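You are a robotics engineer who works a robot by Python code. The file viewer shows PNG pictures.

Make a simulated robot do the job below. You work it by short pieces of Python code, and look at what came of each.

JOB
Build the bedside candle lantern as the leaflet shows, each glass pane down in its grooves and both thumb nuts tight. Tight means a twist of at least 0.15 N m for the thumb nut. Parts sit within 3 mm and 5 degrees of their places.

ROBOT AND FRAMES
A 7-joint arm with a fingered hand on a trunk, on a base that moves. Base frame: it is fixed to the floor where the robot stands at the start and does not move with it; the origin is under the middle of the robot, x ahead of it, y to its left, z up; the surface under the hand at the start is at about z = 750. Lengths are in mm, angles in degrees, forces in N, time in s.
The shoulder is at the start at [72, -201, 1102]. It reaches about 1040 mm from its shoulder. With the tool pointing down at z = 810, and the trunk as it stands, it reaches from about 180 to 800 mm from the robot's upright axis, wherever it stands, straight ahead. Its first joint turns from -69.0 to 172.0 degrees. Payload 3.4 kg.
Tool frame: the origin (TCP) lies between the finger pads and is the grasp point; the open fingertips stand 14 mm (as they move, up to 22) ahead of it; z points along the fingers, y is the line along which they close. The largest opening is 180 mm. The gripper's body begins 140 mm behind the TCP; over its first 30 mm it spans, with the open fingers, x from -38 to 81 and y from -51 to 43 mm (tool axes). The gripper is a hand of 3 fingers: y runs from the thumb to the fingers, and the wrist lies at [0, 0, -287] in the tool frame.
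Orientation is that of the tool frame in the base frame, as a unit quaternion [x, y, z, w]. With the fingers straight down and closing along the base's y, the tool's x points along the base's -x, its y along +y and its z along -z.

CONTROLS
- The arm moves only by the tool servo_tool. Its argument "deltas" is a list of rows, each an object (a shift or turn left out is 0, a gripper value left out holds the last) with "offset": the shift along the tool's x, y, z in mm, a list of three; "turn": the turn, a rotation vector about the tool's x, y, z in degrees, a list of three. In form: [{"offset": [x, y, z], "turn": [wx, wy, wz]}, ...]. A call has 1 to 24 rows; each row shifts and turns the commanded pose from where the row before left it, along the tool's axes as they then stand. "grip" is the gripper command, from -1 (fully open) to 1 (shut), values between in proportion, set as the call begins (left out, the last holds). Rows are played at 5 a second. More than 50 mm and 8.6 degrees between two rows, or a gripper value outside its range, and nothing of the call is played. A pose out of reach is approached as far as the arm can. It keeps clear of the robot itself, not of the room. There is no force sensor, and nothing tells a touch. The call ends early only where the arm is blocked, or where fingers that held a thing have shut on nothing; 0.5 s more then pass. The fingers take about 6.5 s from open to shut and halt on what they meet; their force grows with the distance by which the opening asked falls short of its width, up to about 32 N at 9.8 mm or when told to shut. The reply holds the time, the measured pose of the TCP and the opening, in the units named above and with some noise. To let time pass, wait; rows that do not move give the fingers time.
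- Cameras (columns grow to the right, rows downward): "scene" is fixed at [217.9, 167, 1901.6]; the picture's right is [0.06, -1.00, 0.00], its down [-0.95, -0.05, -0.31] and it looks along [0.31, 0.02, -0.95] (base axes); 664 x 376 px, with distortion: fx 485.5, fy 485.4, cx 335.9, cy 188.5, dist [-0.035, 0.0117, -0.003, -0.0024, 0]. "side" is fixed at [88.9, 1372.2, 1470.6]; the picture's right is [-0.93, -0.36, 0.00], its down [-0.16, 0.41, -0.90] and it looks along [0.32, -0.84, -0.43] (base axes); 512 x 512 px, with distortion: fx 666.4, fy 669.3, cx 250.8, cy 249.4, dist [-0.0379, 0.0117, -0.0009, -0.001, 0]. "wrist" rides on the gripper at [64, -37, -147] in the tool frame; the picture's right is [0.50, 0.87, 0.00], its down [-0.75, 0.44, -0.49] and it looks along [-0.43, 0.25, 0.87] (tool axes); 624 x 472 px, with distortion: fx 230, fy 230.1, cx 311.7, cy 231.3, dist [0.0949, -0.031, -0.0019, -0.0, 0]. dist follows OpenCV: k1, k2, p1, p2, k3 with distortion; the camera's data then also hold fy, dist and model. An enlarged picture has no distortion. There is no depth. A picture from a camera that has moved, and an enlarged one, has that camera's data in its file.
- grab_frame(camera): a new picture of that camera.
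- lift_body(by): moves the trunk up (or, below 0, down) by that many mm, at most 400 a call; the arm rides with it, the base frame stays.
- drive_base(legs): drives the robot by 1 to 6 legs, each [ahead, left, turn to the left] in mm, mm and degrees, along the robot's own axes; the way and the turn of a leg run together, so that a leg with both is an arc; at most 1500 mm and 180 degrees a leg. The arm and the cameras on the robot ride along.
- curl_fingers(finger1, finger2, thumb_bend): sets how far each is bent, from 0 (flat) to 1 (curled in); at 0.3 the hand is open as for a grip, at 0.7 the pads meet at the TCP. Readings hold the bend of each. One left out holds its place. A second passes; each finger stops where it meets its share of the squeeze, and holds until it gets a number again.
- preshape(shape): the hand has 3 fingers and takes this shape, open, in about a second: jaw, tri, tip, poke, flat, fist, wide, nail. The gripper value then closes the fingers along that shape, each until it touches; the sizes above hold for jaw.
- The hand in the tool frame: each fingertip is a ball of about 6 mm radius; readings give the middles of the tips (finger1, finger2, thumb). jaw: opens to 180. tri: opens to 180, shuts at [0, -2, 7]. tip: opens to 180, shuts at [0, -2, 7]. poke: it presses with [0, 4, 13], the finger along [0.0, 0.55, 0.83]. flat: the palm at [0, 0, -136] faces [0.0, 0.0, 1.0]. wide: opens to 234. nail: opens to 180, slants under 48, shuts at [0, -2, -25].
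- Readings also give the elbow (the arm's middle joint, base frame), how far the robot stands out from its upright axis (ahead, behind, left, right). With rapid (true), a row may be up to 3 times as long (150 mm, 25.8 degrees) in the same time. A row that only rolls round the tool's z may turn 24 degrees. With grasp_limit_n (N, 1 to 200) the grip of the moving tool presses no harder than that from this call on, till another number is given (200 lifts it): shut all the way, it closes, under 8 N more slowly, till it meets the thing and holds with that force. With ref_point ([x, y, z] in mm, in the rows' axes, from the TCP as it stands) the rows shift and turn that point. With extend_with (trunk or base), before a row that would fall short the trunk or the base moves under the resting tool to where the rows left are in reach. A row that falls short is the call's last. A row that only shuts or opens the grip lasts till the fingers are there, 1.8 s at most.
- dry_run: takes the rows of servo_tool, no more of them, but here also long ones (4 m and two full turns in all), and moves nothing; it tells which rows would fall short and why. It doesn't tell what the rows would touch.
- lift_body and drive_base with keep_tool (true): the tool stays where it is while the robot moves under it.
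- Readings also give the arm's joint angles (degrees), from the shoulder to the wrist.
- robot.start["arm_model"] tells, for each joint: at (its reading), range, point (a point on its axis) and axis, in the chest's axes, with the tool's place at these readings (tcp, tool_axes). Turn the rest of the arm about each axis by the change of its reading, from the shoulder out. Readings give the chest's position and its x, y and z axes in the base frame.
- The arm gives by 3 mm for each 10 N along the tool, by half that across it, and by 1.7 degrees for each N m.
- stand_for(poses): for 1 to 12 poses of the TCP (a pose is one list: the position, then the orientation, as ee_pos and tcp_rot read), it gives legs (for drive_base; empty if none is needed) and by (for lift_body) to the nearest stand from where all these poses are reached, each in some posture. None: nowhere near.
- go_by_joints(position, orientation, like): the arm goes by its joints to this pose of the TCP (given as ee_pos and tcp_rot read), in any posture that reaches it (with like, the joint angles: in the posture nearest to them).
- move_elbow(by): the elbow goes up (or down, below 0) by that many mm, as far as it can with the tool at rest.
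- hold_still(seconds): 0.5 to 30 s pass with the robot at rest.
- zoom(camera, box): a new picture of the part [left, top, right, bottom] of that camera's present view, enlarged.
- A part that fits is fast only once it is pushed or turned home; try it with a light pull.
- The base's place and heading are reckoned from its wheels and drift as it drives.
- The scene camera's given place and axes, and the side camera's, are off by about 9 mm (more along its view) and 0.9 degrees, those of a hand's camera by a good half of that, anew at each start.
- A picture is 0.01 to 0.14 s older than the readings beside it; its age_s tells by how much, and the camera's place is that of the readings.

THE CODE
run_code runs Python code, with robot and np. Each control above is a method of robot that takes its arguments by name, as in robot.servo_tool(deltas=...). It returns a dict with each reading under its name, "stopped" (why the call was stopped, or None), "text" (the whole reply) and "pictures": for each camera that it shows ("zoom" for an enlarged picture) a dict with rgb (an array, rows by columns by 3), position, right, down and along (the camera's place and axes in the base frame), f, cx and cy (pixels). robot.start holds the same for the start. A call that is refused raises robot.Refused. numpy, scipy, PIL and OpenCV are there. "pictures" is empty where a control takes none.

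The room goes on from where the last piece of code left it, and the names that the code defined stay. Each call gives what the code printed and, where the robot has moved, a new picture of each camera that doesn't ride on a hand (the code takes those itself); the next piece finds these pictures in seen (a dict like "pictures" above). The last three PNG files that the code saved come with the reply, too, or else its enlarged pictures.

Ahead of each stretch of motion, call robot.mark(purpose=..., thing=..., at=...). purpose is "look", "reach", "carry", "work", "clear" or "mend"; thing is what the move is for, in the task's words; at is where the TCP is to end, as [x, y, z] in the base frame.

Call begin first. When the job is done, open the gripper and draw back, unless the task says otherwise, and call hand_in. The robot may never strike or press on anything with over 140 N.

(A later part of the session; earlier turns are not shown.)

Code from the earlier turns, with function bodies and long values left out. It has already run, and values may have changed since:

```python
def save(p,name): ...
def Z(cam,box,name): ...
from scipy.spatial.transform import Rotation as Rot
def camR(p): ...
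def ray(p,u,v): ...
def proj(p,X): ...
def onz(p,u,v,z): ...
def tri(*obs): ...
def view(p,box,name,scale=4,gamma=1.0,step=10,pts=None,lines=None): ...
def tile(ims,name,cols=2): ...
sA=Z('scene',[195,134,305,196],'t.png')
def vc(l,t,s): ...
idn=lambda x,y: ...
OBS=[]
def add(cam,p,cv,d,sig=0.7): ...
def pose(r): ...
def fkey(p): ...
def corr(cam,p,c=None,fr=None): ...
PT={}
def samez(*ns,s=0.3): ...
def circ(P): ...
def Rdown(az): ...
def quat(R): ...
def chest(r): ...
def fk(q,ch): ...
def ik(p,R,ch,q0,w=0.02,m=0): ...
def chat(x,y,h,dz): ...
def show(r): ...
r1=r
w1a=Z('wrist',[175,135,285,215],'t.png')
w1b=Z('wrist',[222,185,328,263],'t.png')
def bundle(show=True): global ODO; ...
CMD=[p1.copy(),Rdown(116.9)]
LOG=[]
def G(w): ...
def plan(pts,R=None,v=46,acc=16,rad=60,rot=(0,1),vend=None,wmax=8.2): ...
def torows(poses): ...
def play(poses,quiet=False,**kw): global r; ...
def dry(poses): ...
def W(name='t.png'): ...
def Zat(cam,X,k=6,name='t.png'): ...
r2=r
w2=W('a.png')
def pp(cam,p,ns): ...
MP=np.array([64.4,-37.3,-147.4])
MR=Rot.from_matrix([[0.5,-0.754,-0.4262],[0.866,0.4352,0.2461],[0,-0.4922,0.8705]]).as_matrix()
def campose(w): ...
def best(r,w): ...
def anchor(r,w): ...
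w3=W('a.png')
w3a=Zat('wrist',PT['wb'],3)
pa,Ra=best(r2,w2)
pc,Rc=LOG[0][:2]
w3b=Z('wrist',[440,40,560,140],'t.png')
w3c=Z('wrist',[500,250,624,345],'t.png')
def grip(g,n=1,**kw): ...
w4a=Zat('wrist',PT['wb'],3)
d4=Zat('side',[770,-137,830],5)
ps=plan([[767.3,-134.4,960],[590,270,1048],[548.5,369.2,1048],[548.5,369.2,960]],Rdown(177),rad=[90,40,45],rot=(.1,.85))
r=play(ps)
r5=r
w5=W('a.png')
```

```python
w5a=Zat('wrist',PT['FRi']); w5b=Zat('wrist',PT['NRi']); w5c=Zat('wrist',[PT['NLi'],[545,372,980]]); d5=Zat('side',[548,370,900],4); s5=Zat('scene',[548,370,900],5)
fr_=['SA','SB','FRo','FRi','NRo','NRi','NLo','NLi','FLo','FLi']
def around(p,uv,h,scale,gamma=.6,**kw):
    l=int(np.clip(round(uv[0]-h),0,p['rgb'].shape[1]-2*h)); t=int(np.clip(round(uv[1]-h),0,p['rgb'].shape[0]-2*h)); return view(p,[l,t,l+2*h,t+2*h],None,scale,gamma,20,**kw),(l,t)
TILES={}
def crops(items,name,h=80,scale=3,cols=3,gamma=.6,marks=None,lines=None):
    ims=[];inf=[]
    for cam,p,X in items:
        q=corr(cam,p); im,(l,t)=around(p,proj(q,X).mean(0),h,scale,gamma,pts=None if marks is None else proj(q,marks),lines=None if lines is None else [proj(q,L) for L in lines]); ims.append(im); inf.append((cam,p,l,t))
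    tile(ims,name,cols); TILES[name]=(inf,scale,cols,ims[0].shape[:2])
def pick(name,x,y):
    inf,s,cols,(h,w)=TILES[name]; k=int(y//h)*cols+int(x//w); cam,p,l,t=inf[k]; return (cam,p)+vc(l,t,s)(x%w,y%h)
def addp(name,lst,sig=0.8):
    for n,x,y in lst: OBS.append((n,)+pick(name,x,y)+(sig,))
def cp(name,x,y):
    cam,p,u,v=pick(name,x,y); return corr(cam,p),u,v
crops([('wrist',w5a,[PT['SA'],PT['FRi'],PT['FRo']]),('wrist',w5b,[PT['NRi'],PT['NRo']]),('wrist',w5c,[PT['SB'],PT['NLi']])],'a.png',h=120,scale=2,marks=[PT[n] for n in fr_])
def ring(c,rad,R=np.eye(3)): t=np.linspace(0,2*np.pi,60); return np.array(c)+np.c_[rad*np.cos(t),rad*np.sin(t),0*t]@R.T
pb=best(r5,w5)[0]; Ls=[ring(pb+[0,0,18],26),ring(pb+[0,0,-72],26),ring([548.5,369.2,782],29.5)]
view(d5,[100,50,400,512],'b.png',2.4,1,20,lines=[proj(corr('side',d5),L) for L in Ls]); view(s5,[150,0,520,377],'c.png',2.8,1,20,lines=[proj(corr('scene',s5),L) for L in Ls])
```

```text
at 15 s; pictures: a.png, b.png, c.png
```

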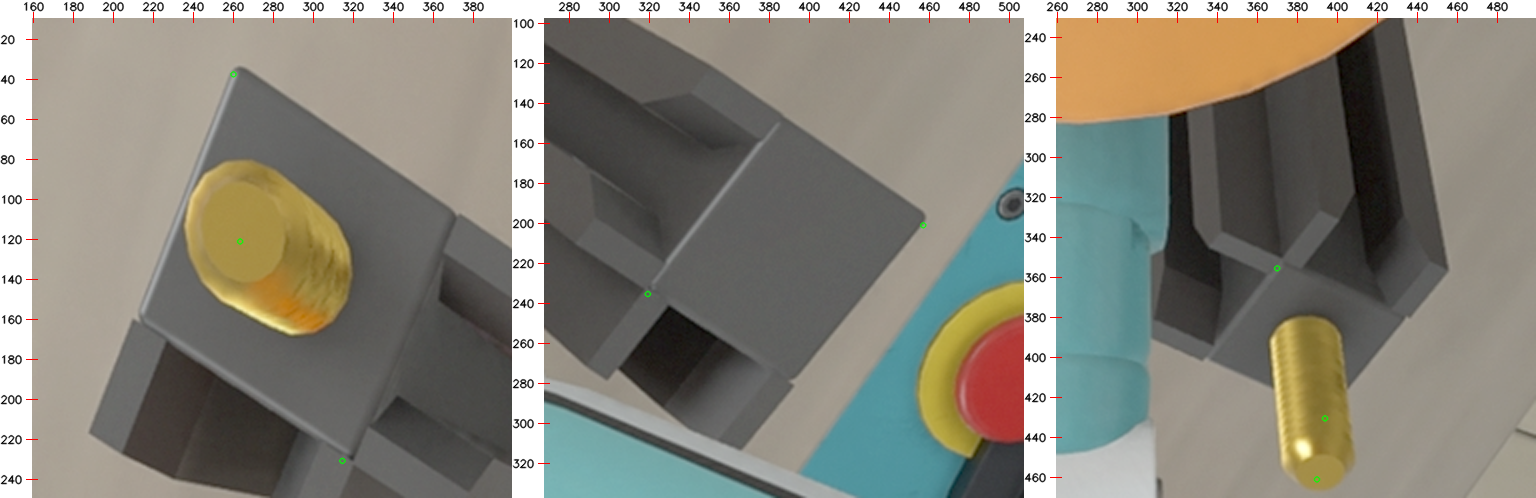

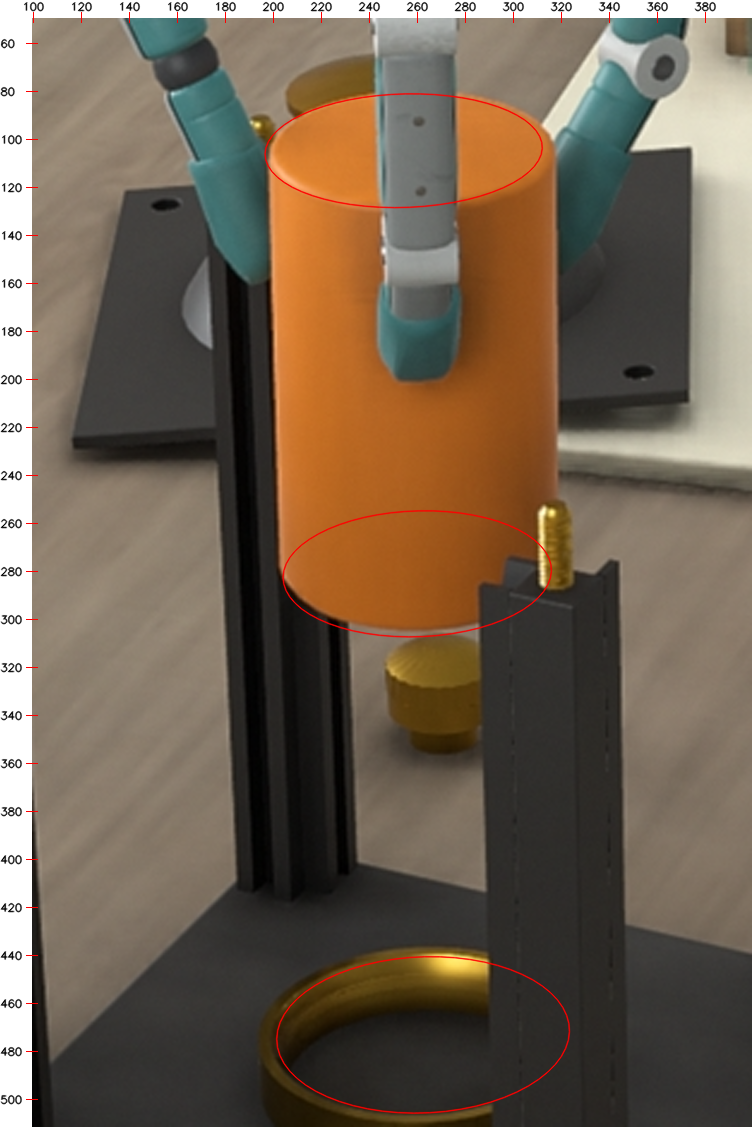

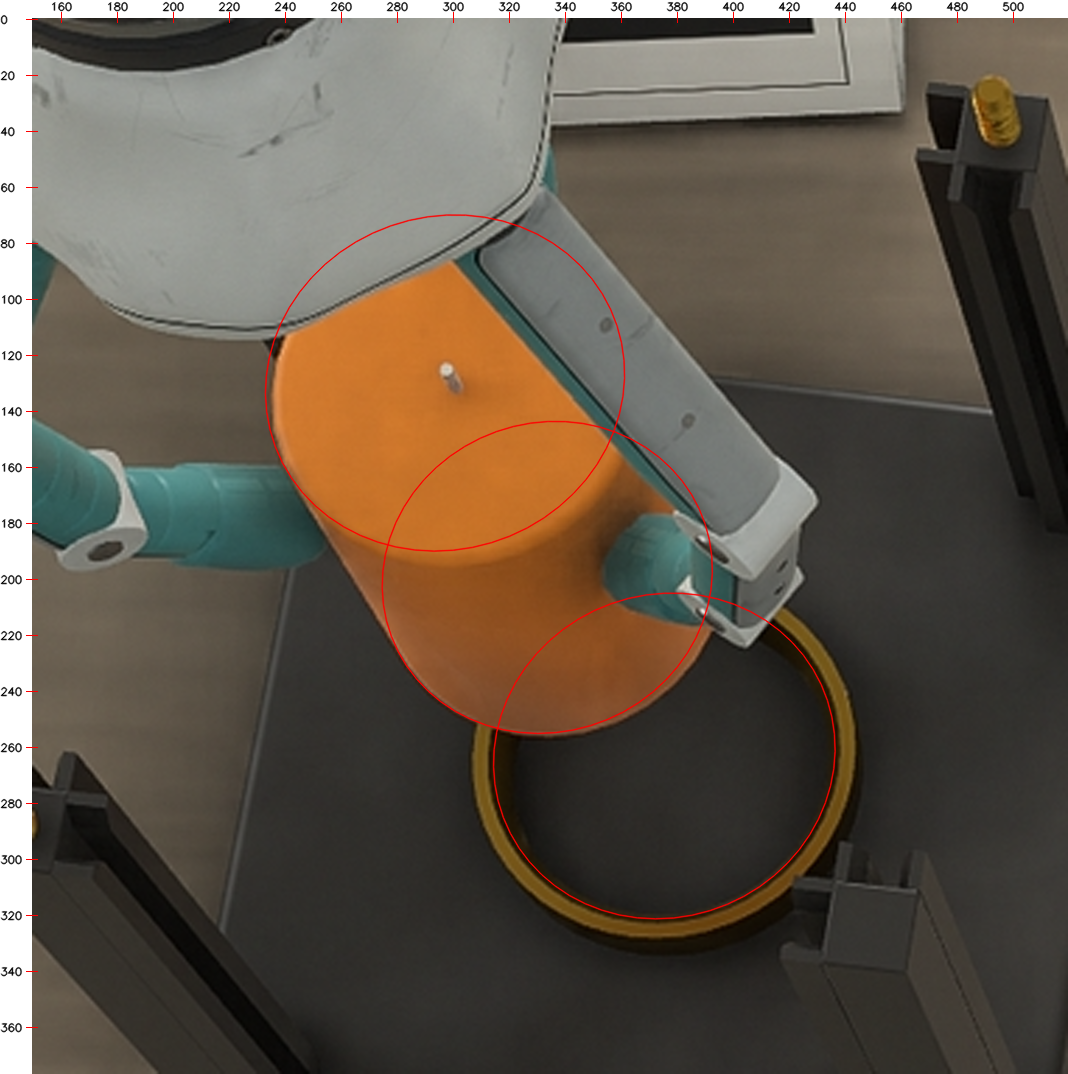

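```python
addp('a.png',[('SA',243.5,230.5),('FRo',238,63),('FRi',354,460),('NRi',652,290),('NRo',928,215),('NLi',1283,259),('SB',1320,472)],1.0)
OBS[:]=[o for o in OBS if not(o[0]=='NRi' and o[1]=='side')]
bundle(fr_+['P1a','P1b','P4a','P4b','TC'])
r=play(plan([CMD[0]+[3,-1.3,-40],CMD[0]+[3,-1.3,-101]],v=28,acc=10,rad=20)); r6=r
w6=W('t.png'); pb=best(r,w6)[0]; print(pb)
d6=Zat('side',[548,370,810],6); s6=Zat('scene',[548,370,810],6); w6a=Zat('wrist',[548,370,790],4)
LC=(PT['SA']+PT['SB'])/2
Ls=[ring([LC[0],LC[1],pb[2]-71],27),ring([LC[0],LC[1],782],30)]
tile([view(p,[0,0,700,520],None,1.2,1,40,lines=[proj(corr(c,p),L) for L in Ls]) for c,p in (('side',d6),('scene',s6),('wrist',w6a),('wrist',w6))],'t.png')
```

```text
CAL {'scene': array([-0.11, -3.31, -5.1 , -0.42,  0.97, -0.07]), 'side': array([-3.29, -1.98,  2.19, -0.19,  0.46,  0.36]), 'wrist': array([ 1.95,  1.31, -3.92,  0.14,  0.58,  0.35])} 
sd [[1.65 1.47 1.08 0.08 0.08 0.05]
 [1.17 1.15 1.97 0.05 0.05 0.07]
 [0.51 0.56 0.64 0.06 0.07 0.06]] 
rms 0.5451638341681789 odo [0.45 0.64 0.45] 
frames [[-0.07  0.06 -0.12  0.06  0.02  0.03]
 [ 0.12 -0.25  0.38  0.09  0.04  0.05]
 [-0.02  0.1  -0.18 -0.05 -0.01  0.  ]
 [-0.33 -0.29  0.04 -0.02 -0.03 -0.  ]
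 [ 0.31  0.41 -0.08 -0.07  0.   -0.06]]
FLi [610.31 423.62 930.02] [0.57 0.49 0.71]
FLo [623.3  435.28 930.  ] [0.57 0.49 0.71]
FRi [603.01 307.5  930.07] [0.5  0.44 0.71]
FRo [614.78 294.01 930.  ] [0.51 0.44 0.71]
NLi [493.96 430.84 930.01] [0.49 0.47 0.71]
NLo [482.13 443.9  930.03] [0.5  0.49 0.7 ]
NRi [486.76 314.57 930.04] [0.47 0.43 0.71]
NRo [473.53 302.71 929.97] [0.46 0.44 0.7 ]
P1a [ 682.31 -157.13  915.15] [0.65 0.58 0.71]
P1b [ 696.85 -270.25  914.85] [0.67 0.65 0.75]
P4a [ 473.87 -183.31  914.89] [0.67 0.66 0.73]
P4b [ 488.27 -296.21  915.  ] [0.77 0.72 0.75]
SA [608.93 300.72 946.13] [0.51 0.44 0.73]
SB [488.13 437.28 946.3 ] [0.49 0.47 0.71]
TC [ 903.73 -335.77  747.99] [1.01 1.13 1.12]
t 17.2 pos [549.1 367.6 859.7] az 176.92 ztilt [0. 0.] grip 47.6 stopped None
  q [-30.5, 137.3, 31.1, 112.7, -62.9, 61.2, 74.6] tips [[27.0, 16.1, 7.3], [-25.2, 15.7, 6.3], [0.0, -27.7, 8.0]] base [19.4, 333.3, 27.0] chest [72.5, 351.3, 1105.9]
  meas-cmd [-2.4 -0.3  0.7] [ 0.   -0.   -0.08]
[548.41 367.83 860.44]
at 17 s; pictures: scene, side, t.png
```

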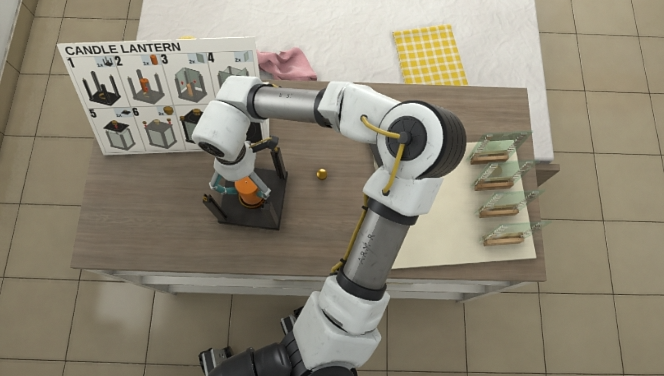

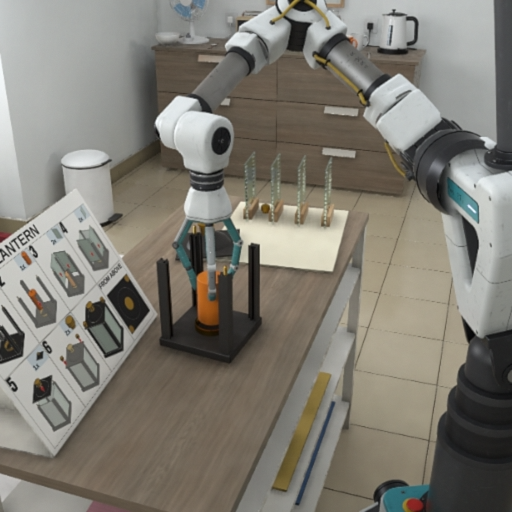

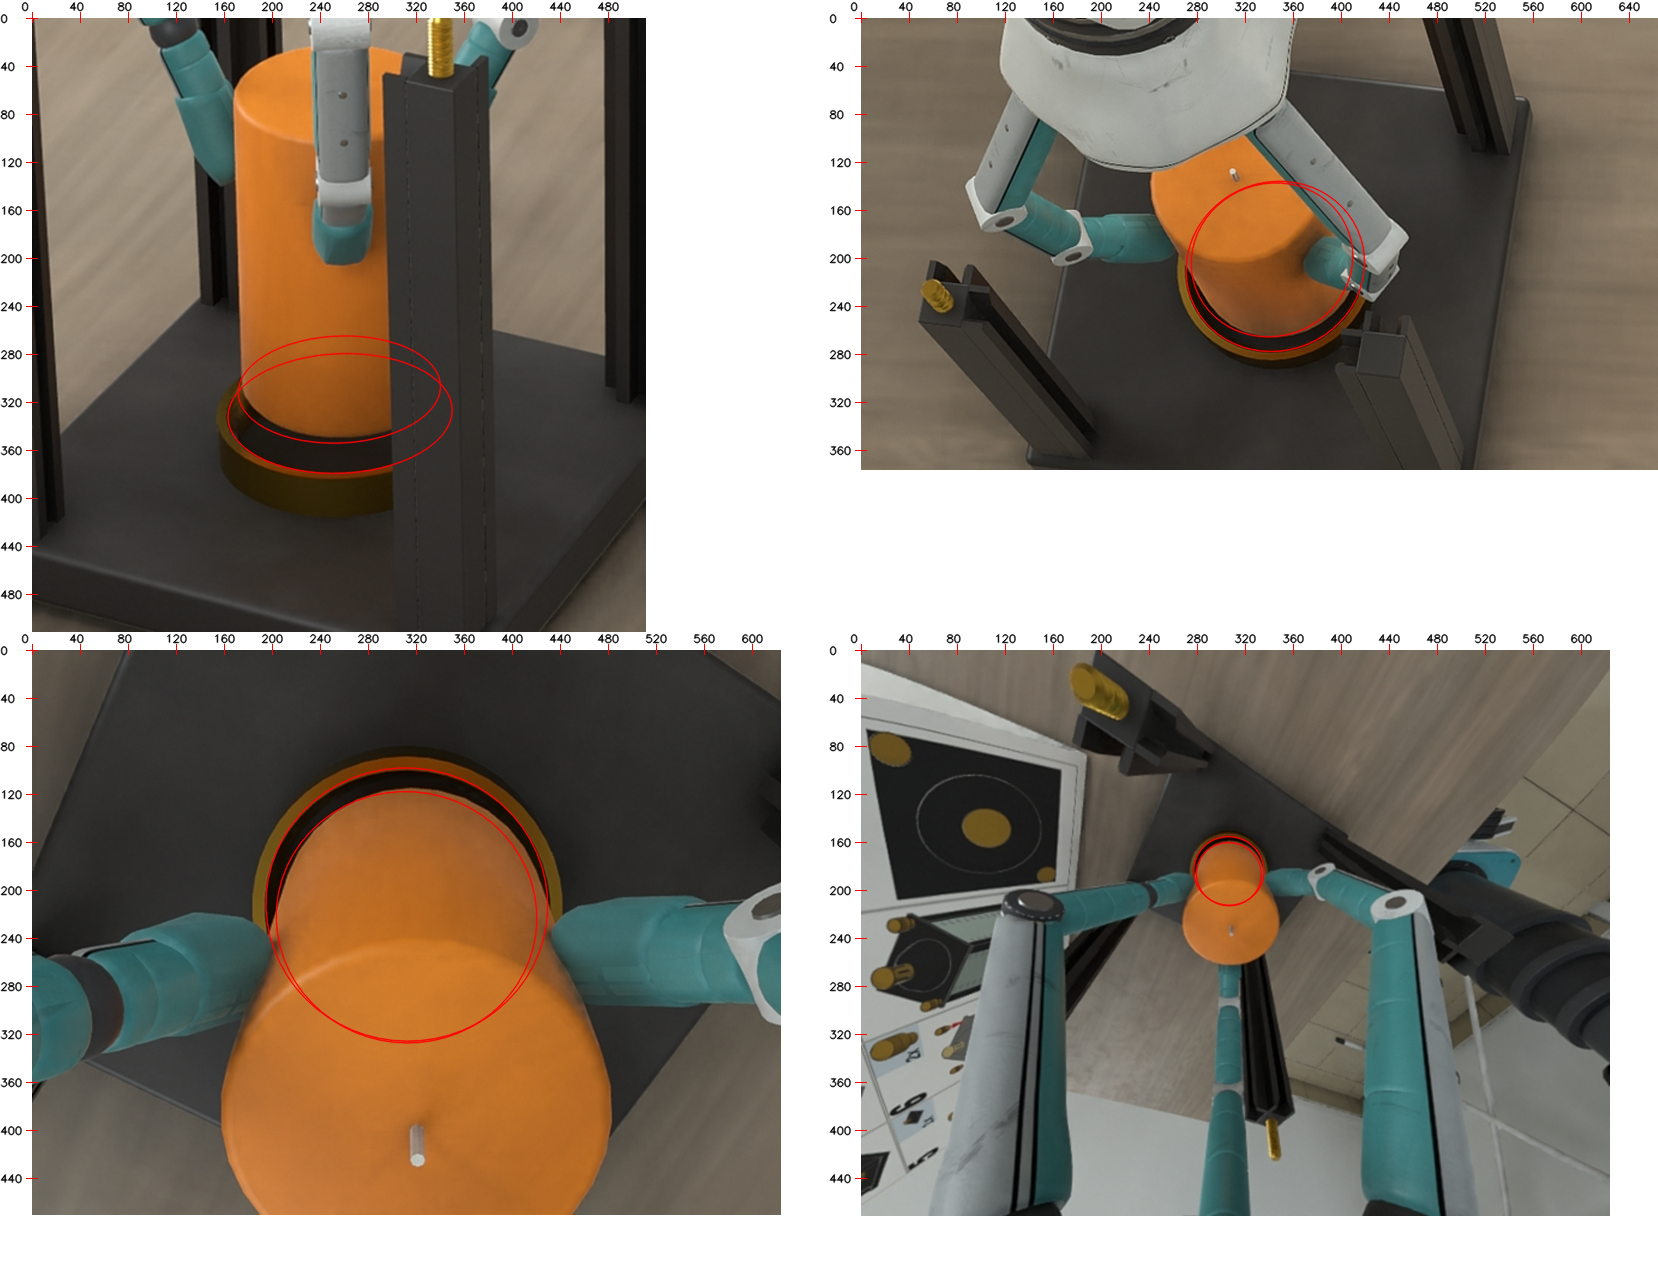

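```python
r=play(plan([CMD[0]+[.6,1.2,-21]],v=8,acc=5,vend=2)); r7=r
w7=W('t.png'); pb=best(r,w7)[0]; print(pb)
d7=Zat('side',[548,370,810],6); s7=Zat('scene',[548,370,810],6); w7a=Zat('wrist',[548,370,790],4)
Ls=[ring([LC[0],LC[1],858],27),ring([LC[0],LC[1],782],30)]
tile([view(p,[0,0,700,520],None,1.2,1,40,lines=[proj(corr(c,p),L) for L in Ls]) for c,p in (('side',d7),('scene',s7),('wrist',w7a))],'t.png')
c=vc(0,0,2.4); print('base top',tri((corr('wrist',w1a),*c(738,368)),(corr('scene',sA),*vc(0,0,2)(1116,565))),tri((corr('wrist',w1b),*vc(0,100,2.4)(594,152)),(corr('scene',sA),*vc(0,0,2)(528,468))))
```

```text
t 18.3 pos [548.8 370.5 841.7] az 176.92 ztilt [0. 0.] grip 47.5 stopped None
  q [-34.5, 136.0, 33.9, 112.5, -66.4, 61.5, 76.7] tips [[27.0, 16.1, 7.3], [-25.2, 15.7, 6.3], [0.0, -27.7, 8.0]] base [19.4, 333.3, 27.0] chest [72.5, 351.6, 1105.6]
  meas-cmd [-3.3  1.4  3.7] [ 0.   -0.   -0.08]
[548.76 370.58 841.43]
base top (array([596.43, 295.12, 768.93]), [0.08, 0.08]) (array([611.25, 418.33, 766.02]), [0.3, 0.3])
at 18 s; pictures: scene, side, t.png
```

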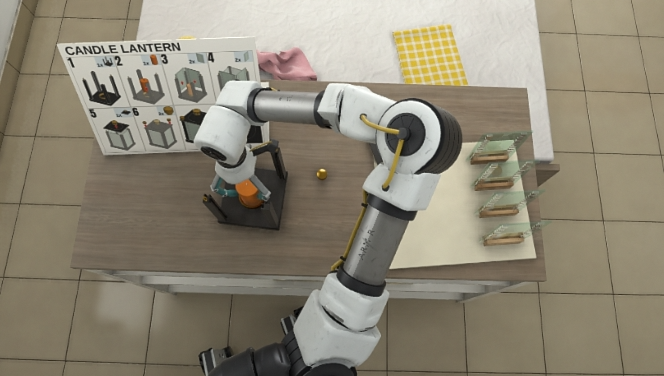

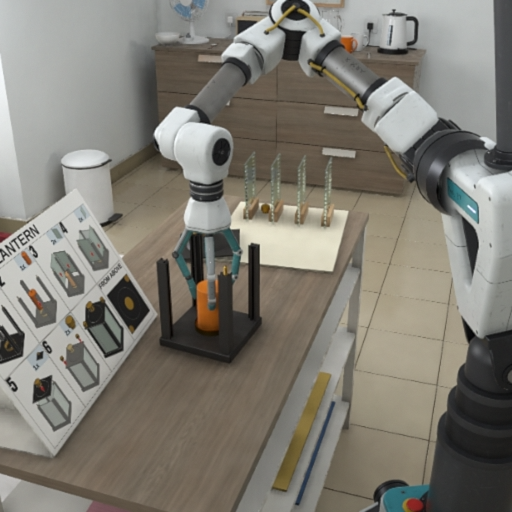

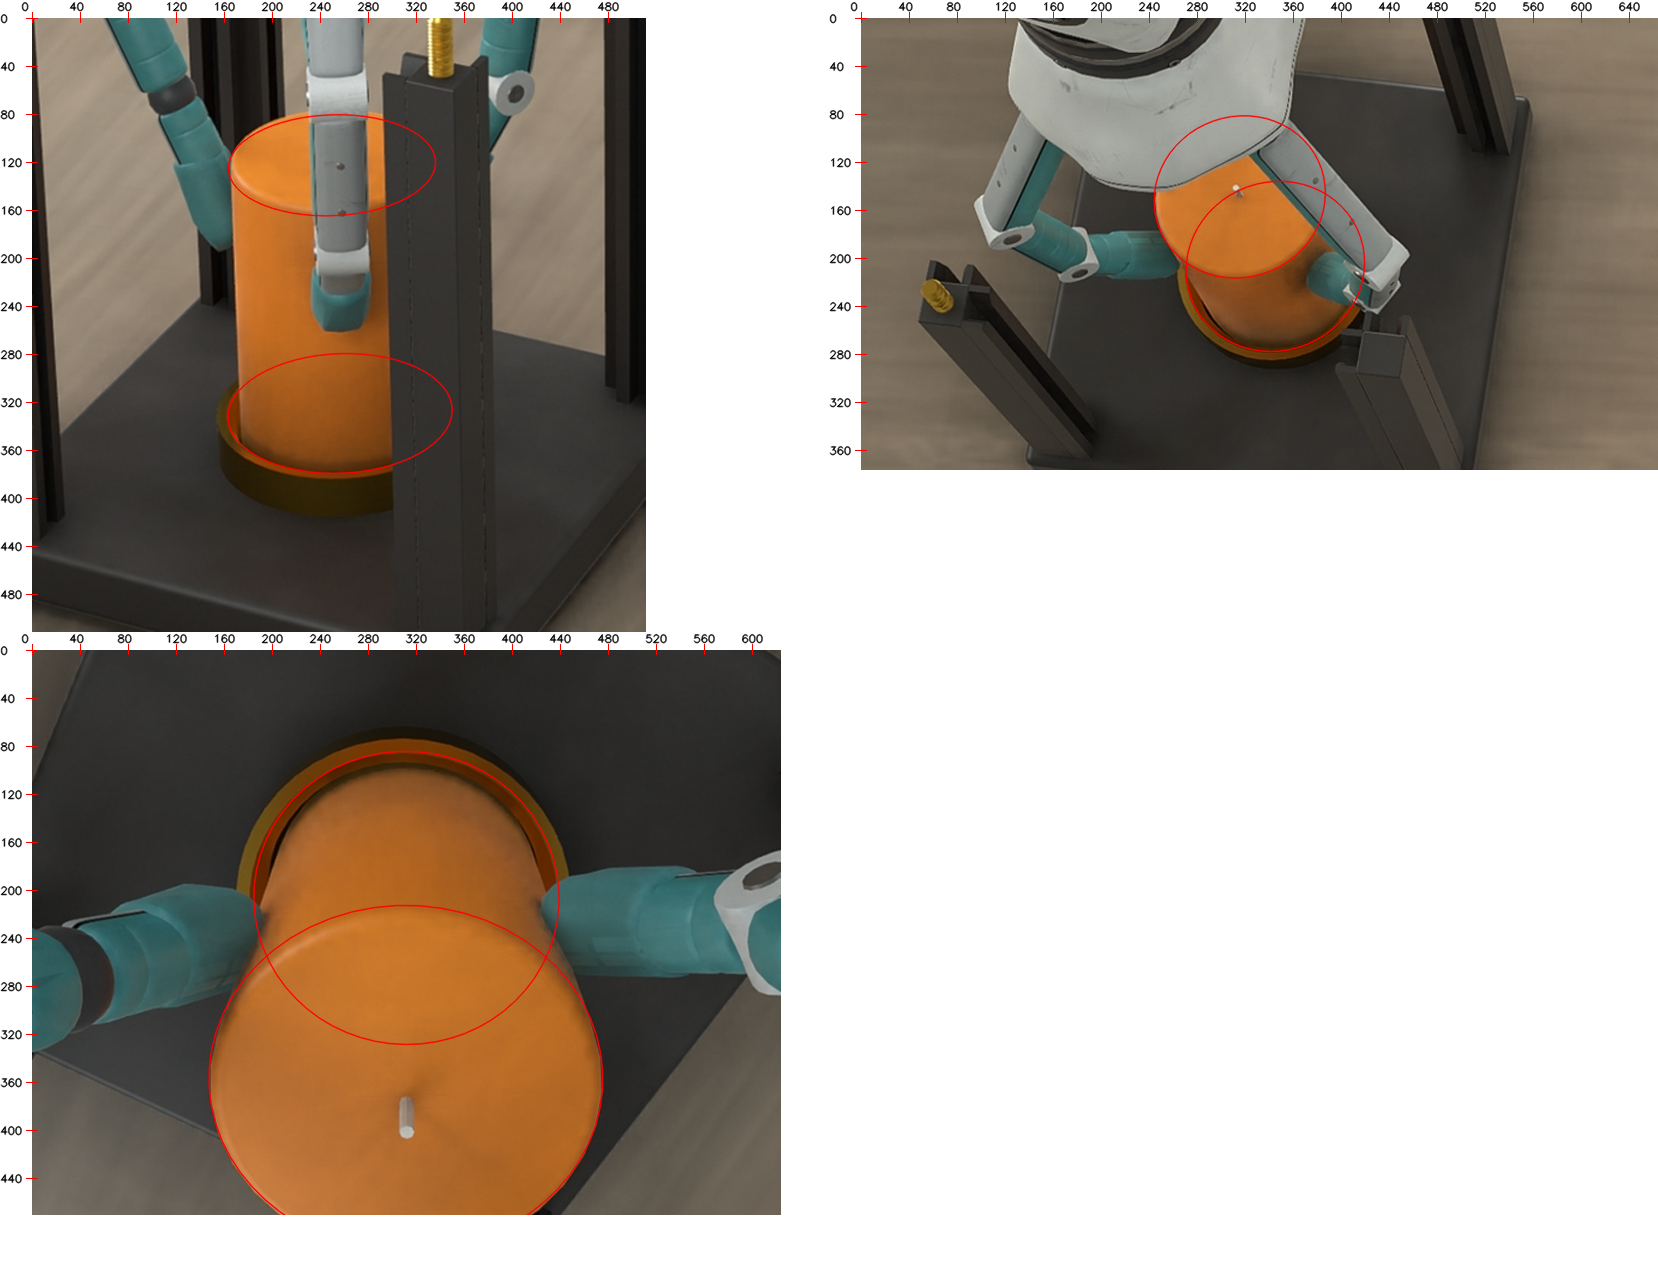

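```python
r=play(plan([CMD[0]+[0,-.3,-2.5]],v=2,acc=2,vend=1))
robot.mark(purpose='clear',thing='candle',at=[549,369,990])
r=grip(G(62)); r8=r
w8=W('t.png'); d8=Zat('side',[548,370,810],6); s8=Zat('scene',[548,370,810],6); w8a=Zat('wrist',[548,370,790],4)
tile([view(p,[0,0,700,520],None,1.2,1,40,lines=[proj(corr(c,p),L) for L in Ls]) for c,p in (('side',d8),('scene',s8),('wrist',w8a))],'t.png')
for c,cR,x in LOG:
    a=fk(x['joint angles'],chest(x))[0]; a0=fk(x['joint angles'],chest(r1))[0]; print(np.array(x['ee_pos'])-c,a-x['ee_pos'],a0-c,x['joint angles'])
```

```text
t 19.2 pos [549.1 370.3 841.2] az 176.76 ztilt [0.08 0.08] grip 47.4 stopped None
  q [-34.7, 135.9, 33.8, 112.3, -66.4, 61.4, 76.5] tips [[27.0, 16.1, 7.3], [-25.2, 15.7, 6.3], [0.0, -27.7, 8.0]] base [19.4, 333.3, 27.0] chest [70.6, 352.5, 1105.1]
  meas-cmd [-3.   1.5  5.7] [ 0.08 -0.08 -0.24]
t 20.4 pos [550.1 368.2 836.6] az 176.92 ztilt [0. 0.] grip 61.9 stopped None
  q [-34.7, 135.8, 33.6, 112.5, -66.7, 61.1, 76.7] tips [[32.3, 18.5, 7.6], [-31.8, 18.8, 7.2], [0.2, -36.9, 7.5]] base [19.4, 333.3, 27.0] chest [72.2, 352.0, 1105.6]
  meas-cmd [-2.  -0.6  1.1] [ 0.   -0.   -0.08]
[ 2.4 -1.8  1.9] [-3.87  3.35  5.36] [-2.51  2.79 10.1 ] [-10.7, 109.9, 5.8, 48.3, -65.9, 90.5, 10.3]
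[ 1.85 -0.84 -1.18] [-4.03  3.53  5.71] [-3.    3.61  8.16] [-18.0, 103.1, 6.5, 53.2, -67.3, 79.3, 11.8]
[ 2.25 -0.84 -1.68] [-3.89  3.46  6.51] [-2.62  3.55  8.55] [-18.2, 103.2, 6.6, 53.1, -67.2, 79.3, 11.7]
[-2.9  3.5  1.2] [-3.49  0.85  1.92] [-7.25  3.97  3.24] [-21.6, 136.7, 35.0, 109.5, -55.0, 72.8, 70.9]
[-2.4 -0.3  0.7] [-3.78  2.88  2.67] [-7.14  2.22  3.22] [-30.5, 137.3, 31.1, 112.7, -62.9, 61.2, 74.6]
[-3.3  1.4  3.7] [-2.89  1.49  2.12] [-7.08  2.34  6.14] [-34.5, 136.0, 33.9, 112.5, -66.4, 61.5, 76.7]
[-3.   1.5  5.7] [-3.76  2.05  0.97] [-5.96  2.11  7.08] [-34.7, 135.9, 33.8, 112.3, -66.4, 61.4, 76.5]
[-2.  -0.6  1.1] [-3.38  2.79  3.93] [-5.97  1.25  5.38] [-34.7, 135.8, 33.6, 112.5, -66.7, 61.1, 76.7]
at 20 s; pictures: scene, side, t.png
```

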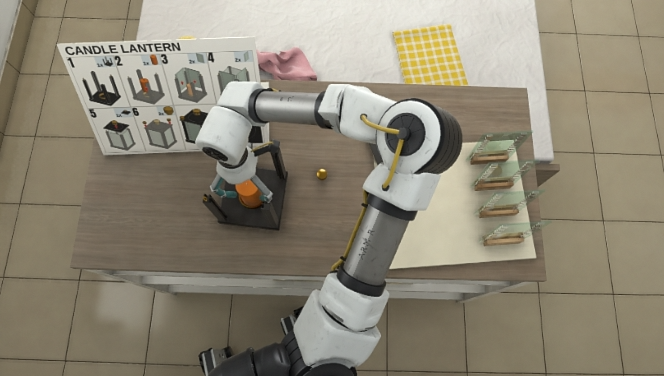

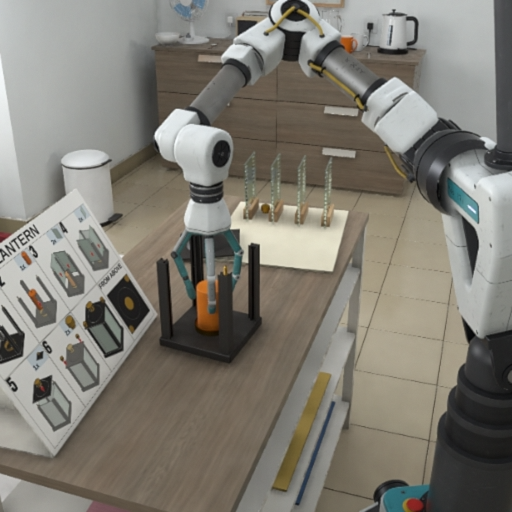

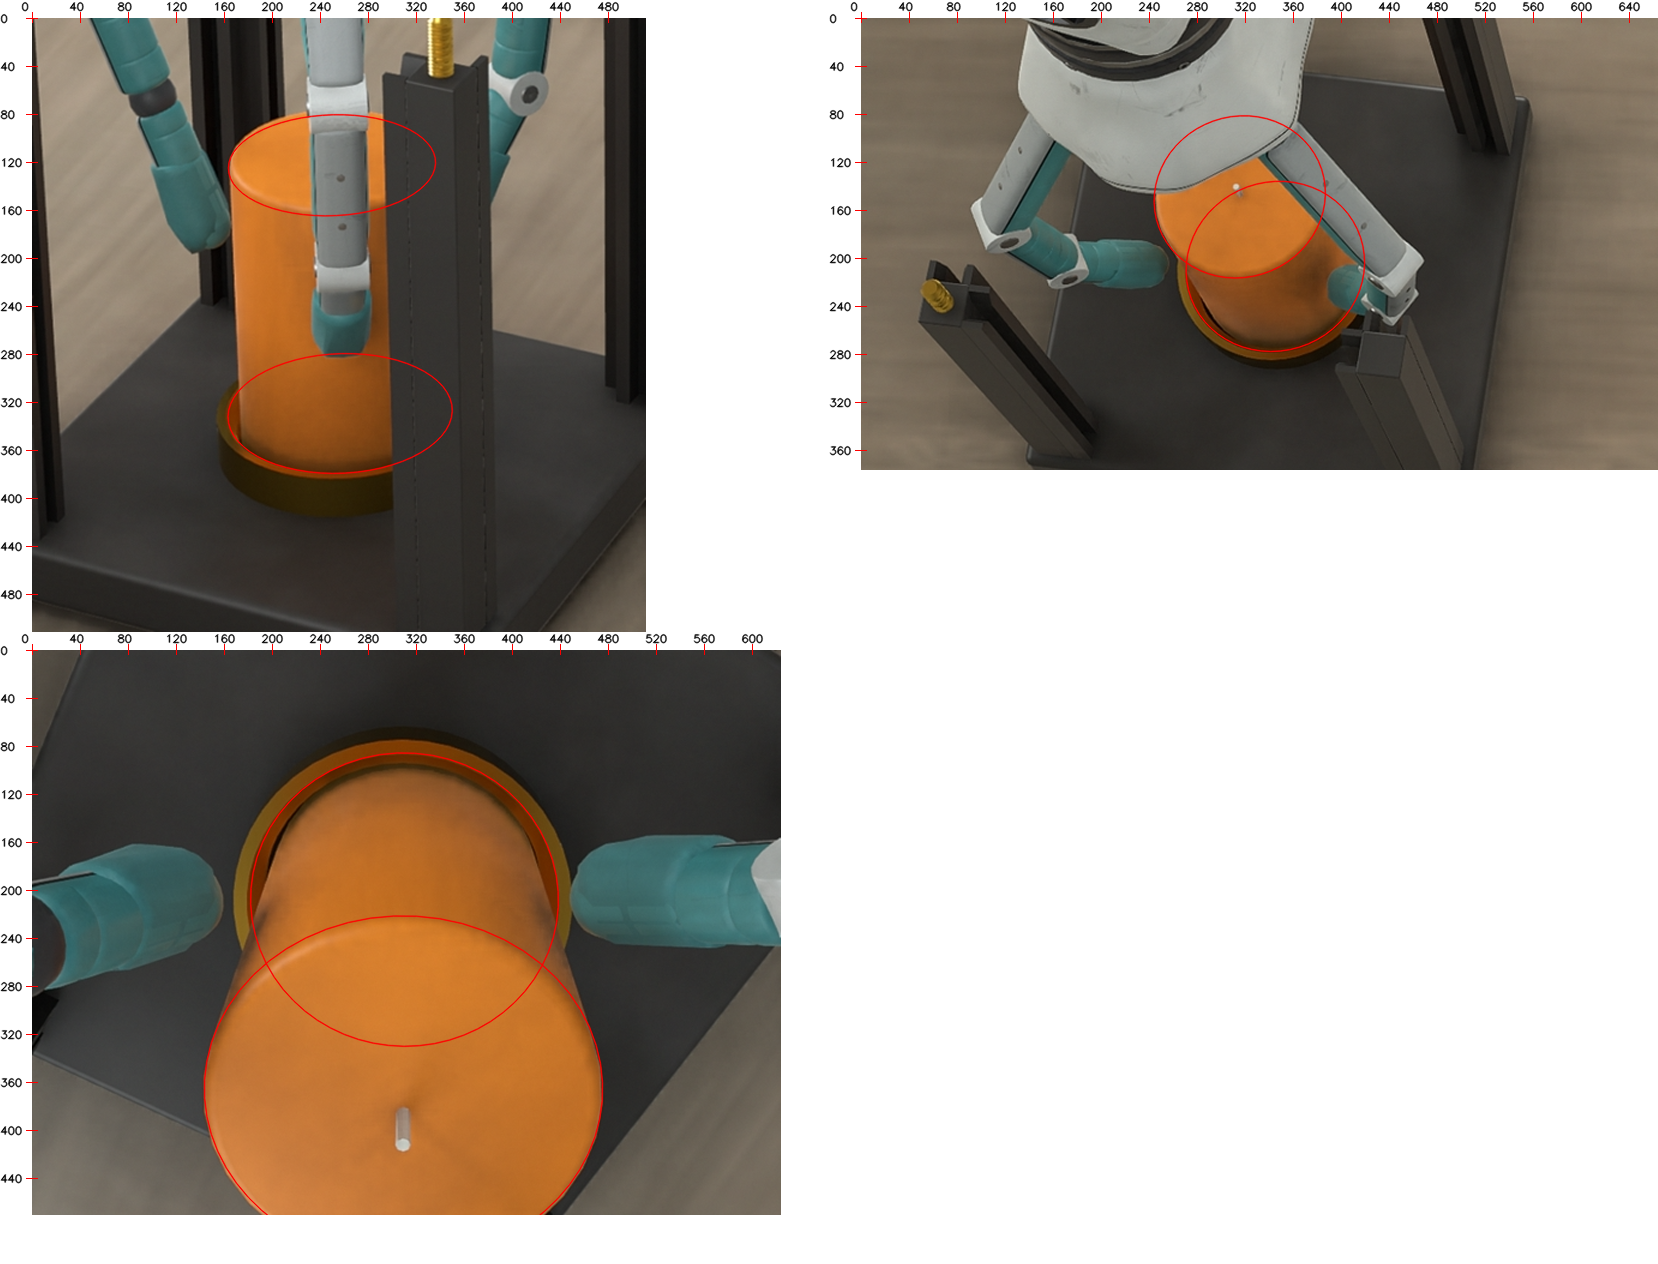

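```python
def pane_top(i):
    a,b=PT[f'P{i}a'],PT[f'P{i}b']; d=(a-b); az=np.degrees(np.arctan2(d[1],d[0]))+90; R=Rdown(az); return (a+b)/2+1.6*R[:,1],az
c,az=pane_top(4); R=Rdown(az); tg=c+2.2*R[:,1]; print(c,az)
robot.mark(purpose='reach',thing='glass pane',at=(tg+[0,0,-16]).tolist())
ps=plan([[CMD[0][0],CMD[0][1],1010],[tg[0],tg[1],1000],tg+[0,0,32]],R,rad=[45,60],rot=(.25,.9)); print(len(ps)); dry(ps)
r=play(ps); r9=r; w9=W('a.png'); print(best(r,w9)[0])
pn=[f'P{i}{e}' for i in (1,2,3,4) for e in 'ab']
its=[('wrist',Zat('wrist',PT[n]),PT[n]) for n in ('P4a','P4b','P3a','P3b','P2a','P2b')]
crops(its,'t.png',h=80,scale=3,gamma=1,marks=[PT[n] for n in pn])
```

```text
[ 479.48 -239.96  914.94] 187.266465320389
21
every row is in reach
fingertips at the last pose, as now bent (base frame): [[461.0, -274.0, 941.0], [452.0, -210.0, 941.0], [512.0, -235.0, 941.0]]
t 27.1 pos [ 471.9 -237.   949.3] az 187.06 ztilt [-0.17  0.15] grip 62.8 stopped None
  q [-66.8, 54.5, 95.1, 91.4, -101.1, 110.3, -16.8] tips [[33.1, 18.2, 6.9], [-31.8, 18.8, 7.2], [0.2, -36.9, 7.5]] base [19.4, 333.3, 27.0] chest [44.9, 333.5, 1185.0]
  meas-cmd [-5.4   3.24  2.36] [ 0.15  0.17 -0.21]
[ 471.81 -238.24  949.5 ]
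at 27 s; pictures: scene, side, a.png, t.png
```

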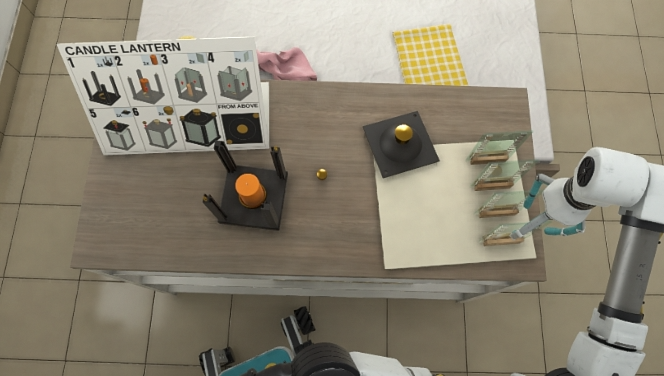

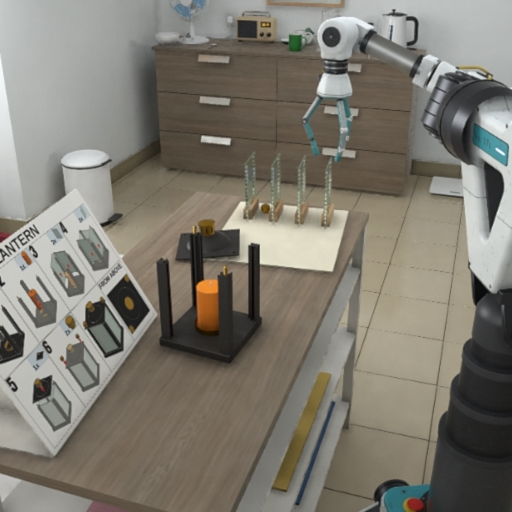

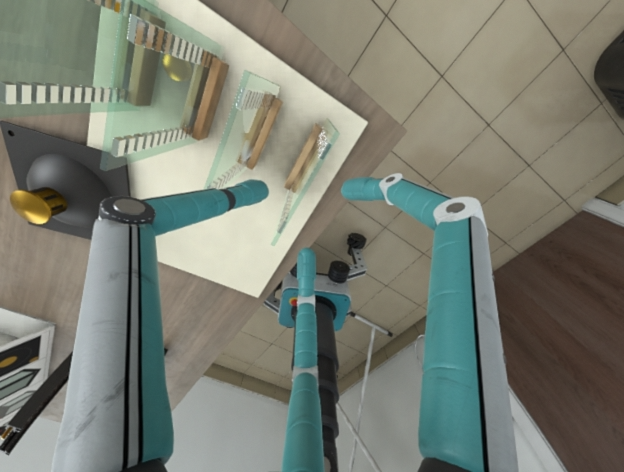

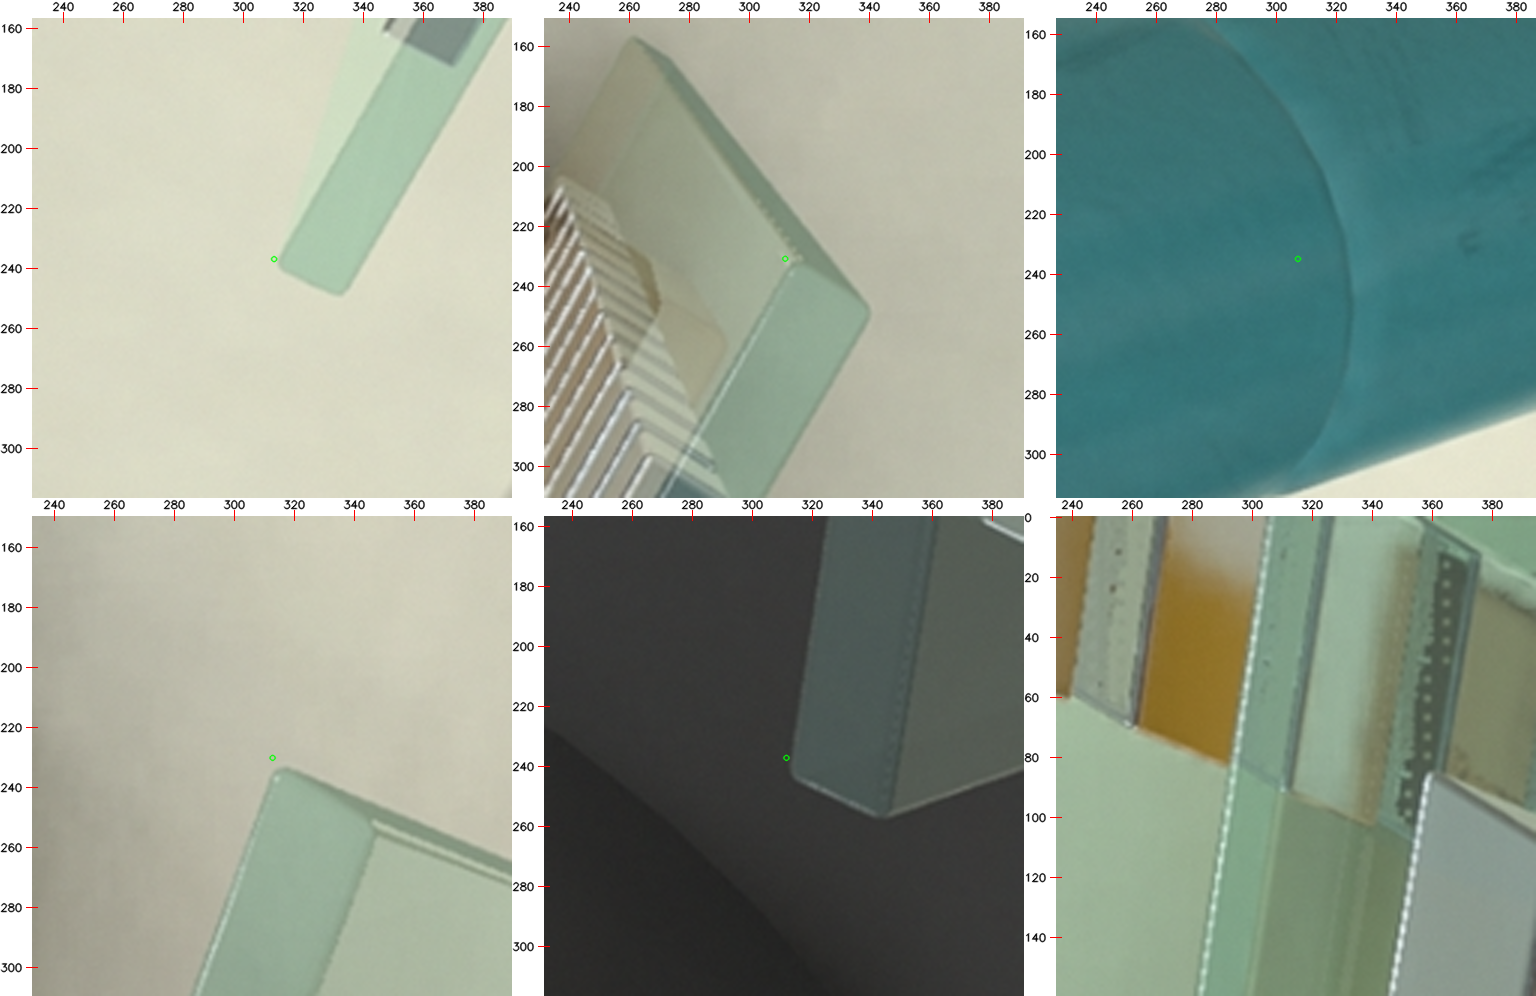

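```python
addp('t.png',[('P4a',275,266),('P4b',798,256),('P3b',277,764),('P2a',790,774)],1.0)
bundle(pn)
print('thick',np.linalg.norm(onz(*cp('t.png',275,266),915)-onz(*cp('t.png',343,299),915)),np.linalg.norm(onz(*cp('t.png',790,774),915)-onz(*cp('t.png',887,821),915)))
print(r9['text'])
c,az=pane_top(4); R=Rdown(az); tg=c+2.2*R[:,1]
keep=[x.copy() for x in CMD]
dry([(tg+[0,0,-16],R),(tg+[0,0,40],R),(np.array([560,150,1100.]),R),(np.array([612,366,1100.]),Rdown(177)),(np.array([612,366,912.]),Rdown(177))])
for q_ in (r9['joint angles'],[-30,60,50,90,-90,90,-20],[0,80,0,90,-80,80,-20],[30,110,-50,90,-60,70,-30]):
    q,e=ik(pose(r9)[0],R,chest(r9),np.array(q_,float)); print(q.round(),round(e,1),fk(q,chest(r9))[2][3].round())
```

```text
CAL {'scene': array([-0.29, -3.35, -5.14, -0.43,  0.98, -0.06]), 'side': array([-3.52, -1.86,  2.22, -0.19,  0.47,  0.36]), 'wrist': array([ 2.01,  1.21, -3.96,  0.15,  0.58,  0.37])} 
sd [[1.6  1.39 1.02 0.08 0.08 0.04]
 [1.1  1.14 1.83 0.04 0.04 0.06]
 [0.46 0.51 0.62 0.06 0.06 0.06]] 
rms 0.5490969556044023 odo [0.6  0.83 0.44] 
frames [[-0.07  0.1  -0.18  0.05  0.01  0.02]
 [ 0.11 -0.21  0.38  0.09  0.04  0.04]
 [-0.07 -0.11  0.11  0.02 -0.01  0.03]
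 [-0.02  0.13 -0.16 -0.06 -0.01 -0.  ]
 [-0.25 -0.29  0.01 -0.02 -0.02 -0.01]
 [ 0.34  0.44 -0.13 -0.07  0.02 -0.06]]
P1a [ 682.2  -157.27  915.17] [0.54 0.5  0.7 ]
P1b [ 696.69 -270.41  914.88] [0.55 0.52 0.74]
P2a [ 612.81 -165.92  915.09] [0.5  0.51 0.71]
P2b [ 627.23 -279.29  915.  ] [0.57 0.52 0.73]
P3a [ 543.28 -174.96  915.08] [0.55 0.52 0.71]
P3b [ 557.54 -287.87  915.07] [0.53 0.51 0.74]
P4a [ 473.82 -183.38  914.93] [0.53 0.53 0.7 ]
P4b [ 488.07 -296.76  914.98] [0.54 0.52 0.73]
thick 3.9978079012308214 3.889963512274759
time: 27.1
ee_pos: [471.9, -237.0, 949.3]
tcp_rot: [0.749, -0.662, -0.002, 0.0]
grip_width: 62.8
shape: jaw
bend: [0.56, 0.56, 0.56]
fingertips: [[33.1, 18.2, 6.9], [-31.8, 18.8, 7.2], [0.2, -36.9, 7.5]]
joint angles: [-66.8, 54.5, 95.1, 91.4, -101.1, 110.3, -16.8]
elbow: [133.4, -210.7, 1125.2]
joints allow a turn about the tool's z of: [210.0, -150.0]
trunk travel left (down, up): [-211.0, 331.0]
robot x, y, heading: [19.4, 333.3, 27.0]
stands out: [283.0, 272.0, 255.0, 821.0]
chest position: [44.9, 333.5, 1185.0]
chest axes: [[0.8883, 0.4523, -0.0795], [-0.4532, 0.8914, 0.0069], [0.0739, 0.0299, 0.9968]]
would fall short: row 3 (row 3: joint 1, 6 at its end (1 is at the shoulder); short by 248.0 mm and 0.0 degrees; another posture of the arm reaches the last pose; with extend_with the robot looks for a place from which the rows are in reach)
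fingertips at the last pose, as now bent (base frame): [[590.0, 334.0, 906.0], [593.0, 399.0, 906.0], [647.0, 365.0, 905.0]]
[ -66.   55.   94.   91. -102.  110.  -17.] 0.0 [ 135. -215. 1119.]
[ -58.   55.   93.   91. -106.  115.  -18.] 0.0 [ 145. -210. 1095.]
[ 46. 134. -78.  93. -57.  66. -25.] 0.0 [ 145. -174. 1367.]
[ 45. 134. -78.  93. -56.  65. -26.] 0.0 [ 148. -170. 1373.]
at 27 s; pictures: scene, side
```

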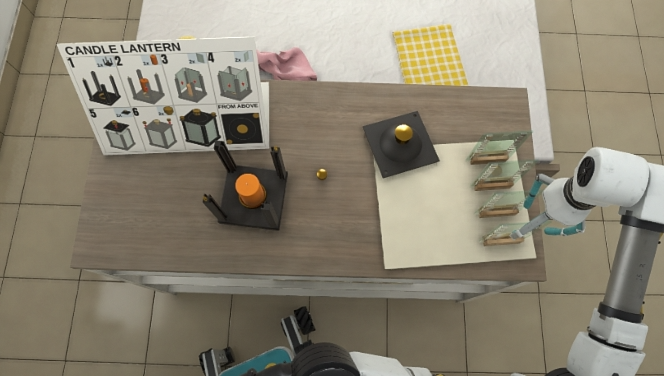

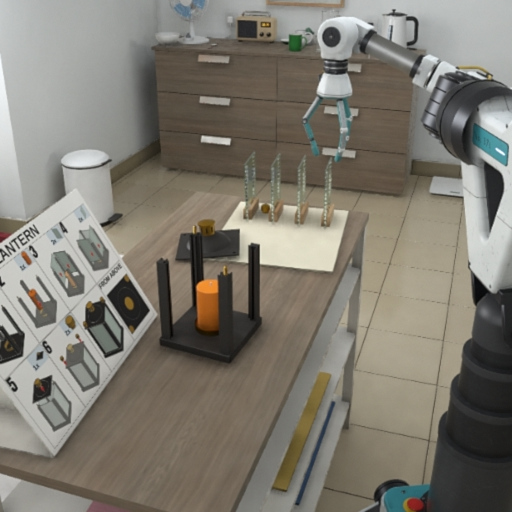

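```python
def dr(pts):
    x=robot.dry_run(deltas=torows([(np.array(p,float),Rdown(a)) for p,a in pts])); print(x['text'].split('\nfingertips')[0][:300]); return x
h=[(tg+[0,0,-16],az),(tg+[0,0,25],az)]
x=dr(h+[([540,100,960],185),([590,220,1100],180),([612,366,1100],177),([612,366,912],177)]); print(x.keys())
dr(h+[([600,100,960],185),([612,220,1100],180),([612,366,1100],177),([612,366,912],177)])
dr(h+[([560,200,960],185),([612,220,1100],180),([612,366,1100],177),([612,366,912],177)])
dr(h+[([500,0,960],185),([600,220,1100],180),([612,366,1100],177),([612,366,912],177)])
dr(h+[([480,150,960],185),([600,220,1100],180),([612,366,1100],177),([612,366,912],177)])
def jac(q,ch):
    p,R,_=fk(q,ch); J=np.zeros((6,7))
    for i in range(7):
        d=np.array(q,float); d[i]+=.05; p2,R2,_=fk(d,ch); J[:3,i]=(p2-p)/.05; J[3:,i]=300*Rot.from_matrix(R2@R.T).as_rotvec()/.05
    return p,R,J
def simq(q,ch,poses,sub=4):
    q=np.array(q,float); out=[]
    for P,S in poses:
        for k in range(sub+1):
            p,R,J=jac(q,ch); e=np.r_[P-p,300*Rot.from_matrix(S@R.T).as_rotvec()]/max(sub-k,1); q=q+np.linalg.pinv(J)@e
        out.append(q.copy())
    return np.array(out)
print(np.c_[np.array([p for p,_ in ps]),simq(r8['joint angles'],chest(r8),ps)].round())
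```

```text
every row is in reach
dict_keys(['stopped', 'text', 'every row is in reach', 'fingertips at the last pose, as now bent (base frame)', 'pictures'])
every row is in reach
every row is in reach
every row is in reach
every row is in reach
[[ 552.  369.  846.  -34.  135.   34.  112.  -66.   62.   75.]
 [ 552.  369.  872.  -32.  135.   35.  111.  -64.   65.   74.]
 [ 552.  369.  913.  -28.  134.   36.  110.  -61.   70.   72.]
 [ 552.  369.  957.  -24.  134.   38.  108.  -58.   75.   71.]
 [ 551.  358.  998.  -20.  133.   39.  107.  -55.   80.   69.]
 [ 546.  317. 1009.  -16.  127.   37.  109.  -57.   84.   67.]
 [ 540.  274. 1008.  -11.  120.   34.  112.  -60.   89.   65.]
 [ 535.  230. 1008.   -5.  112.   32.  114.  -64.   95.   62.]
 [ 530.  187. 1007.    1.  104.   30.  115.  -68.  103.   59.]
 [ 524.  144. 1006.    8.   94.   31.  115.  -74.  114.   56.]
 [ 519.  100. 1006.   12.   83.   35.  114.  -80.  126.   51.]
 [ 514.   57. 1005.   13.   76.   43.  113.  -86.  137.   44.]
 [ 508.   13. 1004.   12.   71.   51.  111.  -94.  145.   33.]
 [ 503.  -30. 1003.    9.   68.   60.  108. -103.  151.   20.]
 [ 498.  -74. 1003.    4.   67.   70.  105. -112.  153.    6.]
 [ 492. -117. 1002.   -3.   66.   80.  101. -120.  154.   -7.]
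 [ 487. -161. 1001.  -11.   66.   89.   97. -127.  152.  -19.]
 [ 482. -204.  998.  -17.   65.   96.   92. -133.  150.  -30.]
 [ 478. -234.  976.  -21.   63.   99.   90. -136.  147.  -36.]
 [ 477. -240.  955.  -21.   61.   98.   90. -136.  144.  -37.]
 [ 477. -240.  947.  -21.   60.   97.   90. -136.  144.  -37.]]
at 27 s; pictures: scene, side
```

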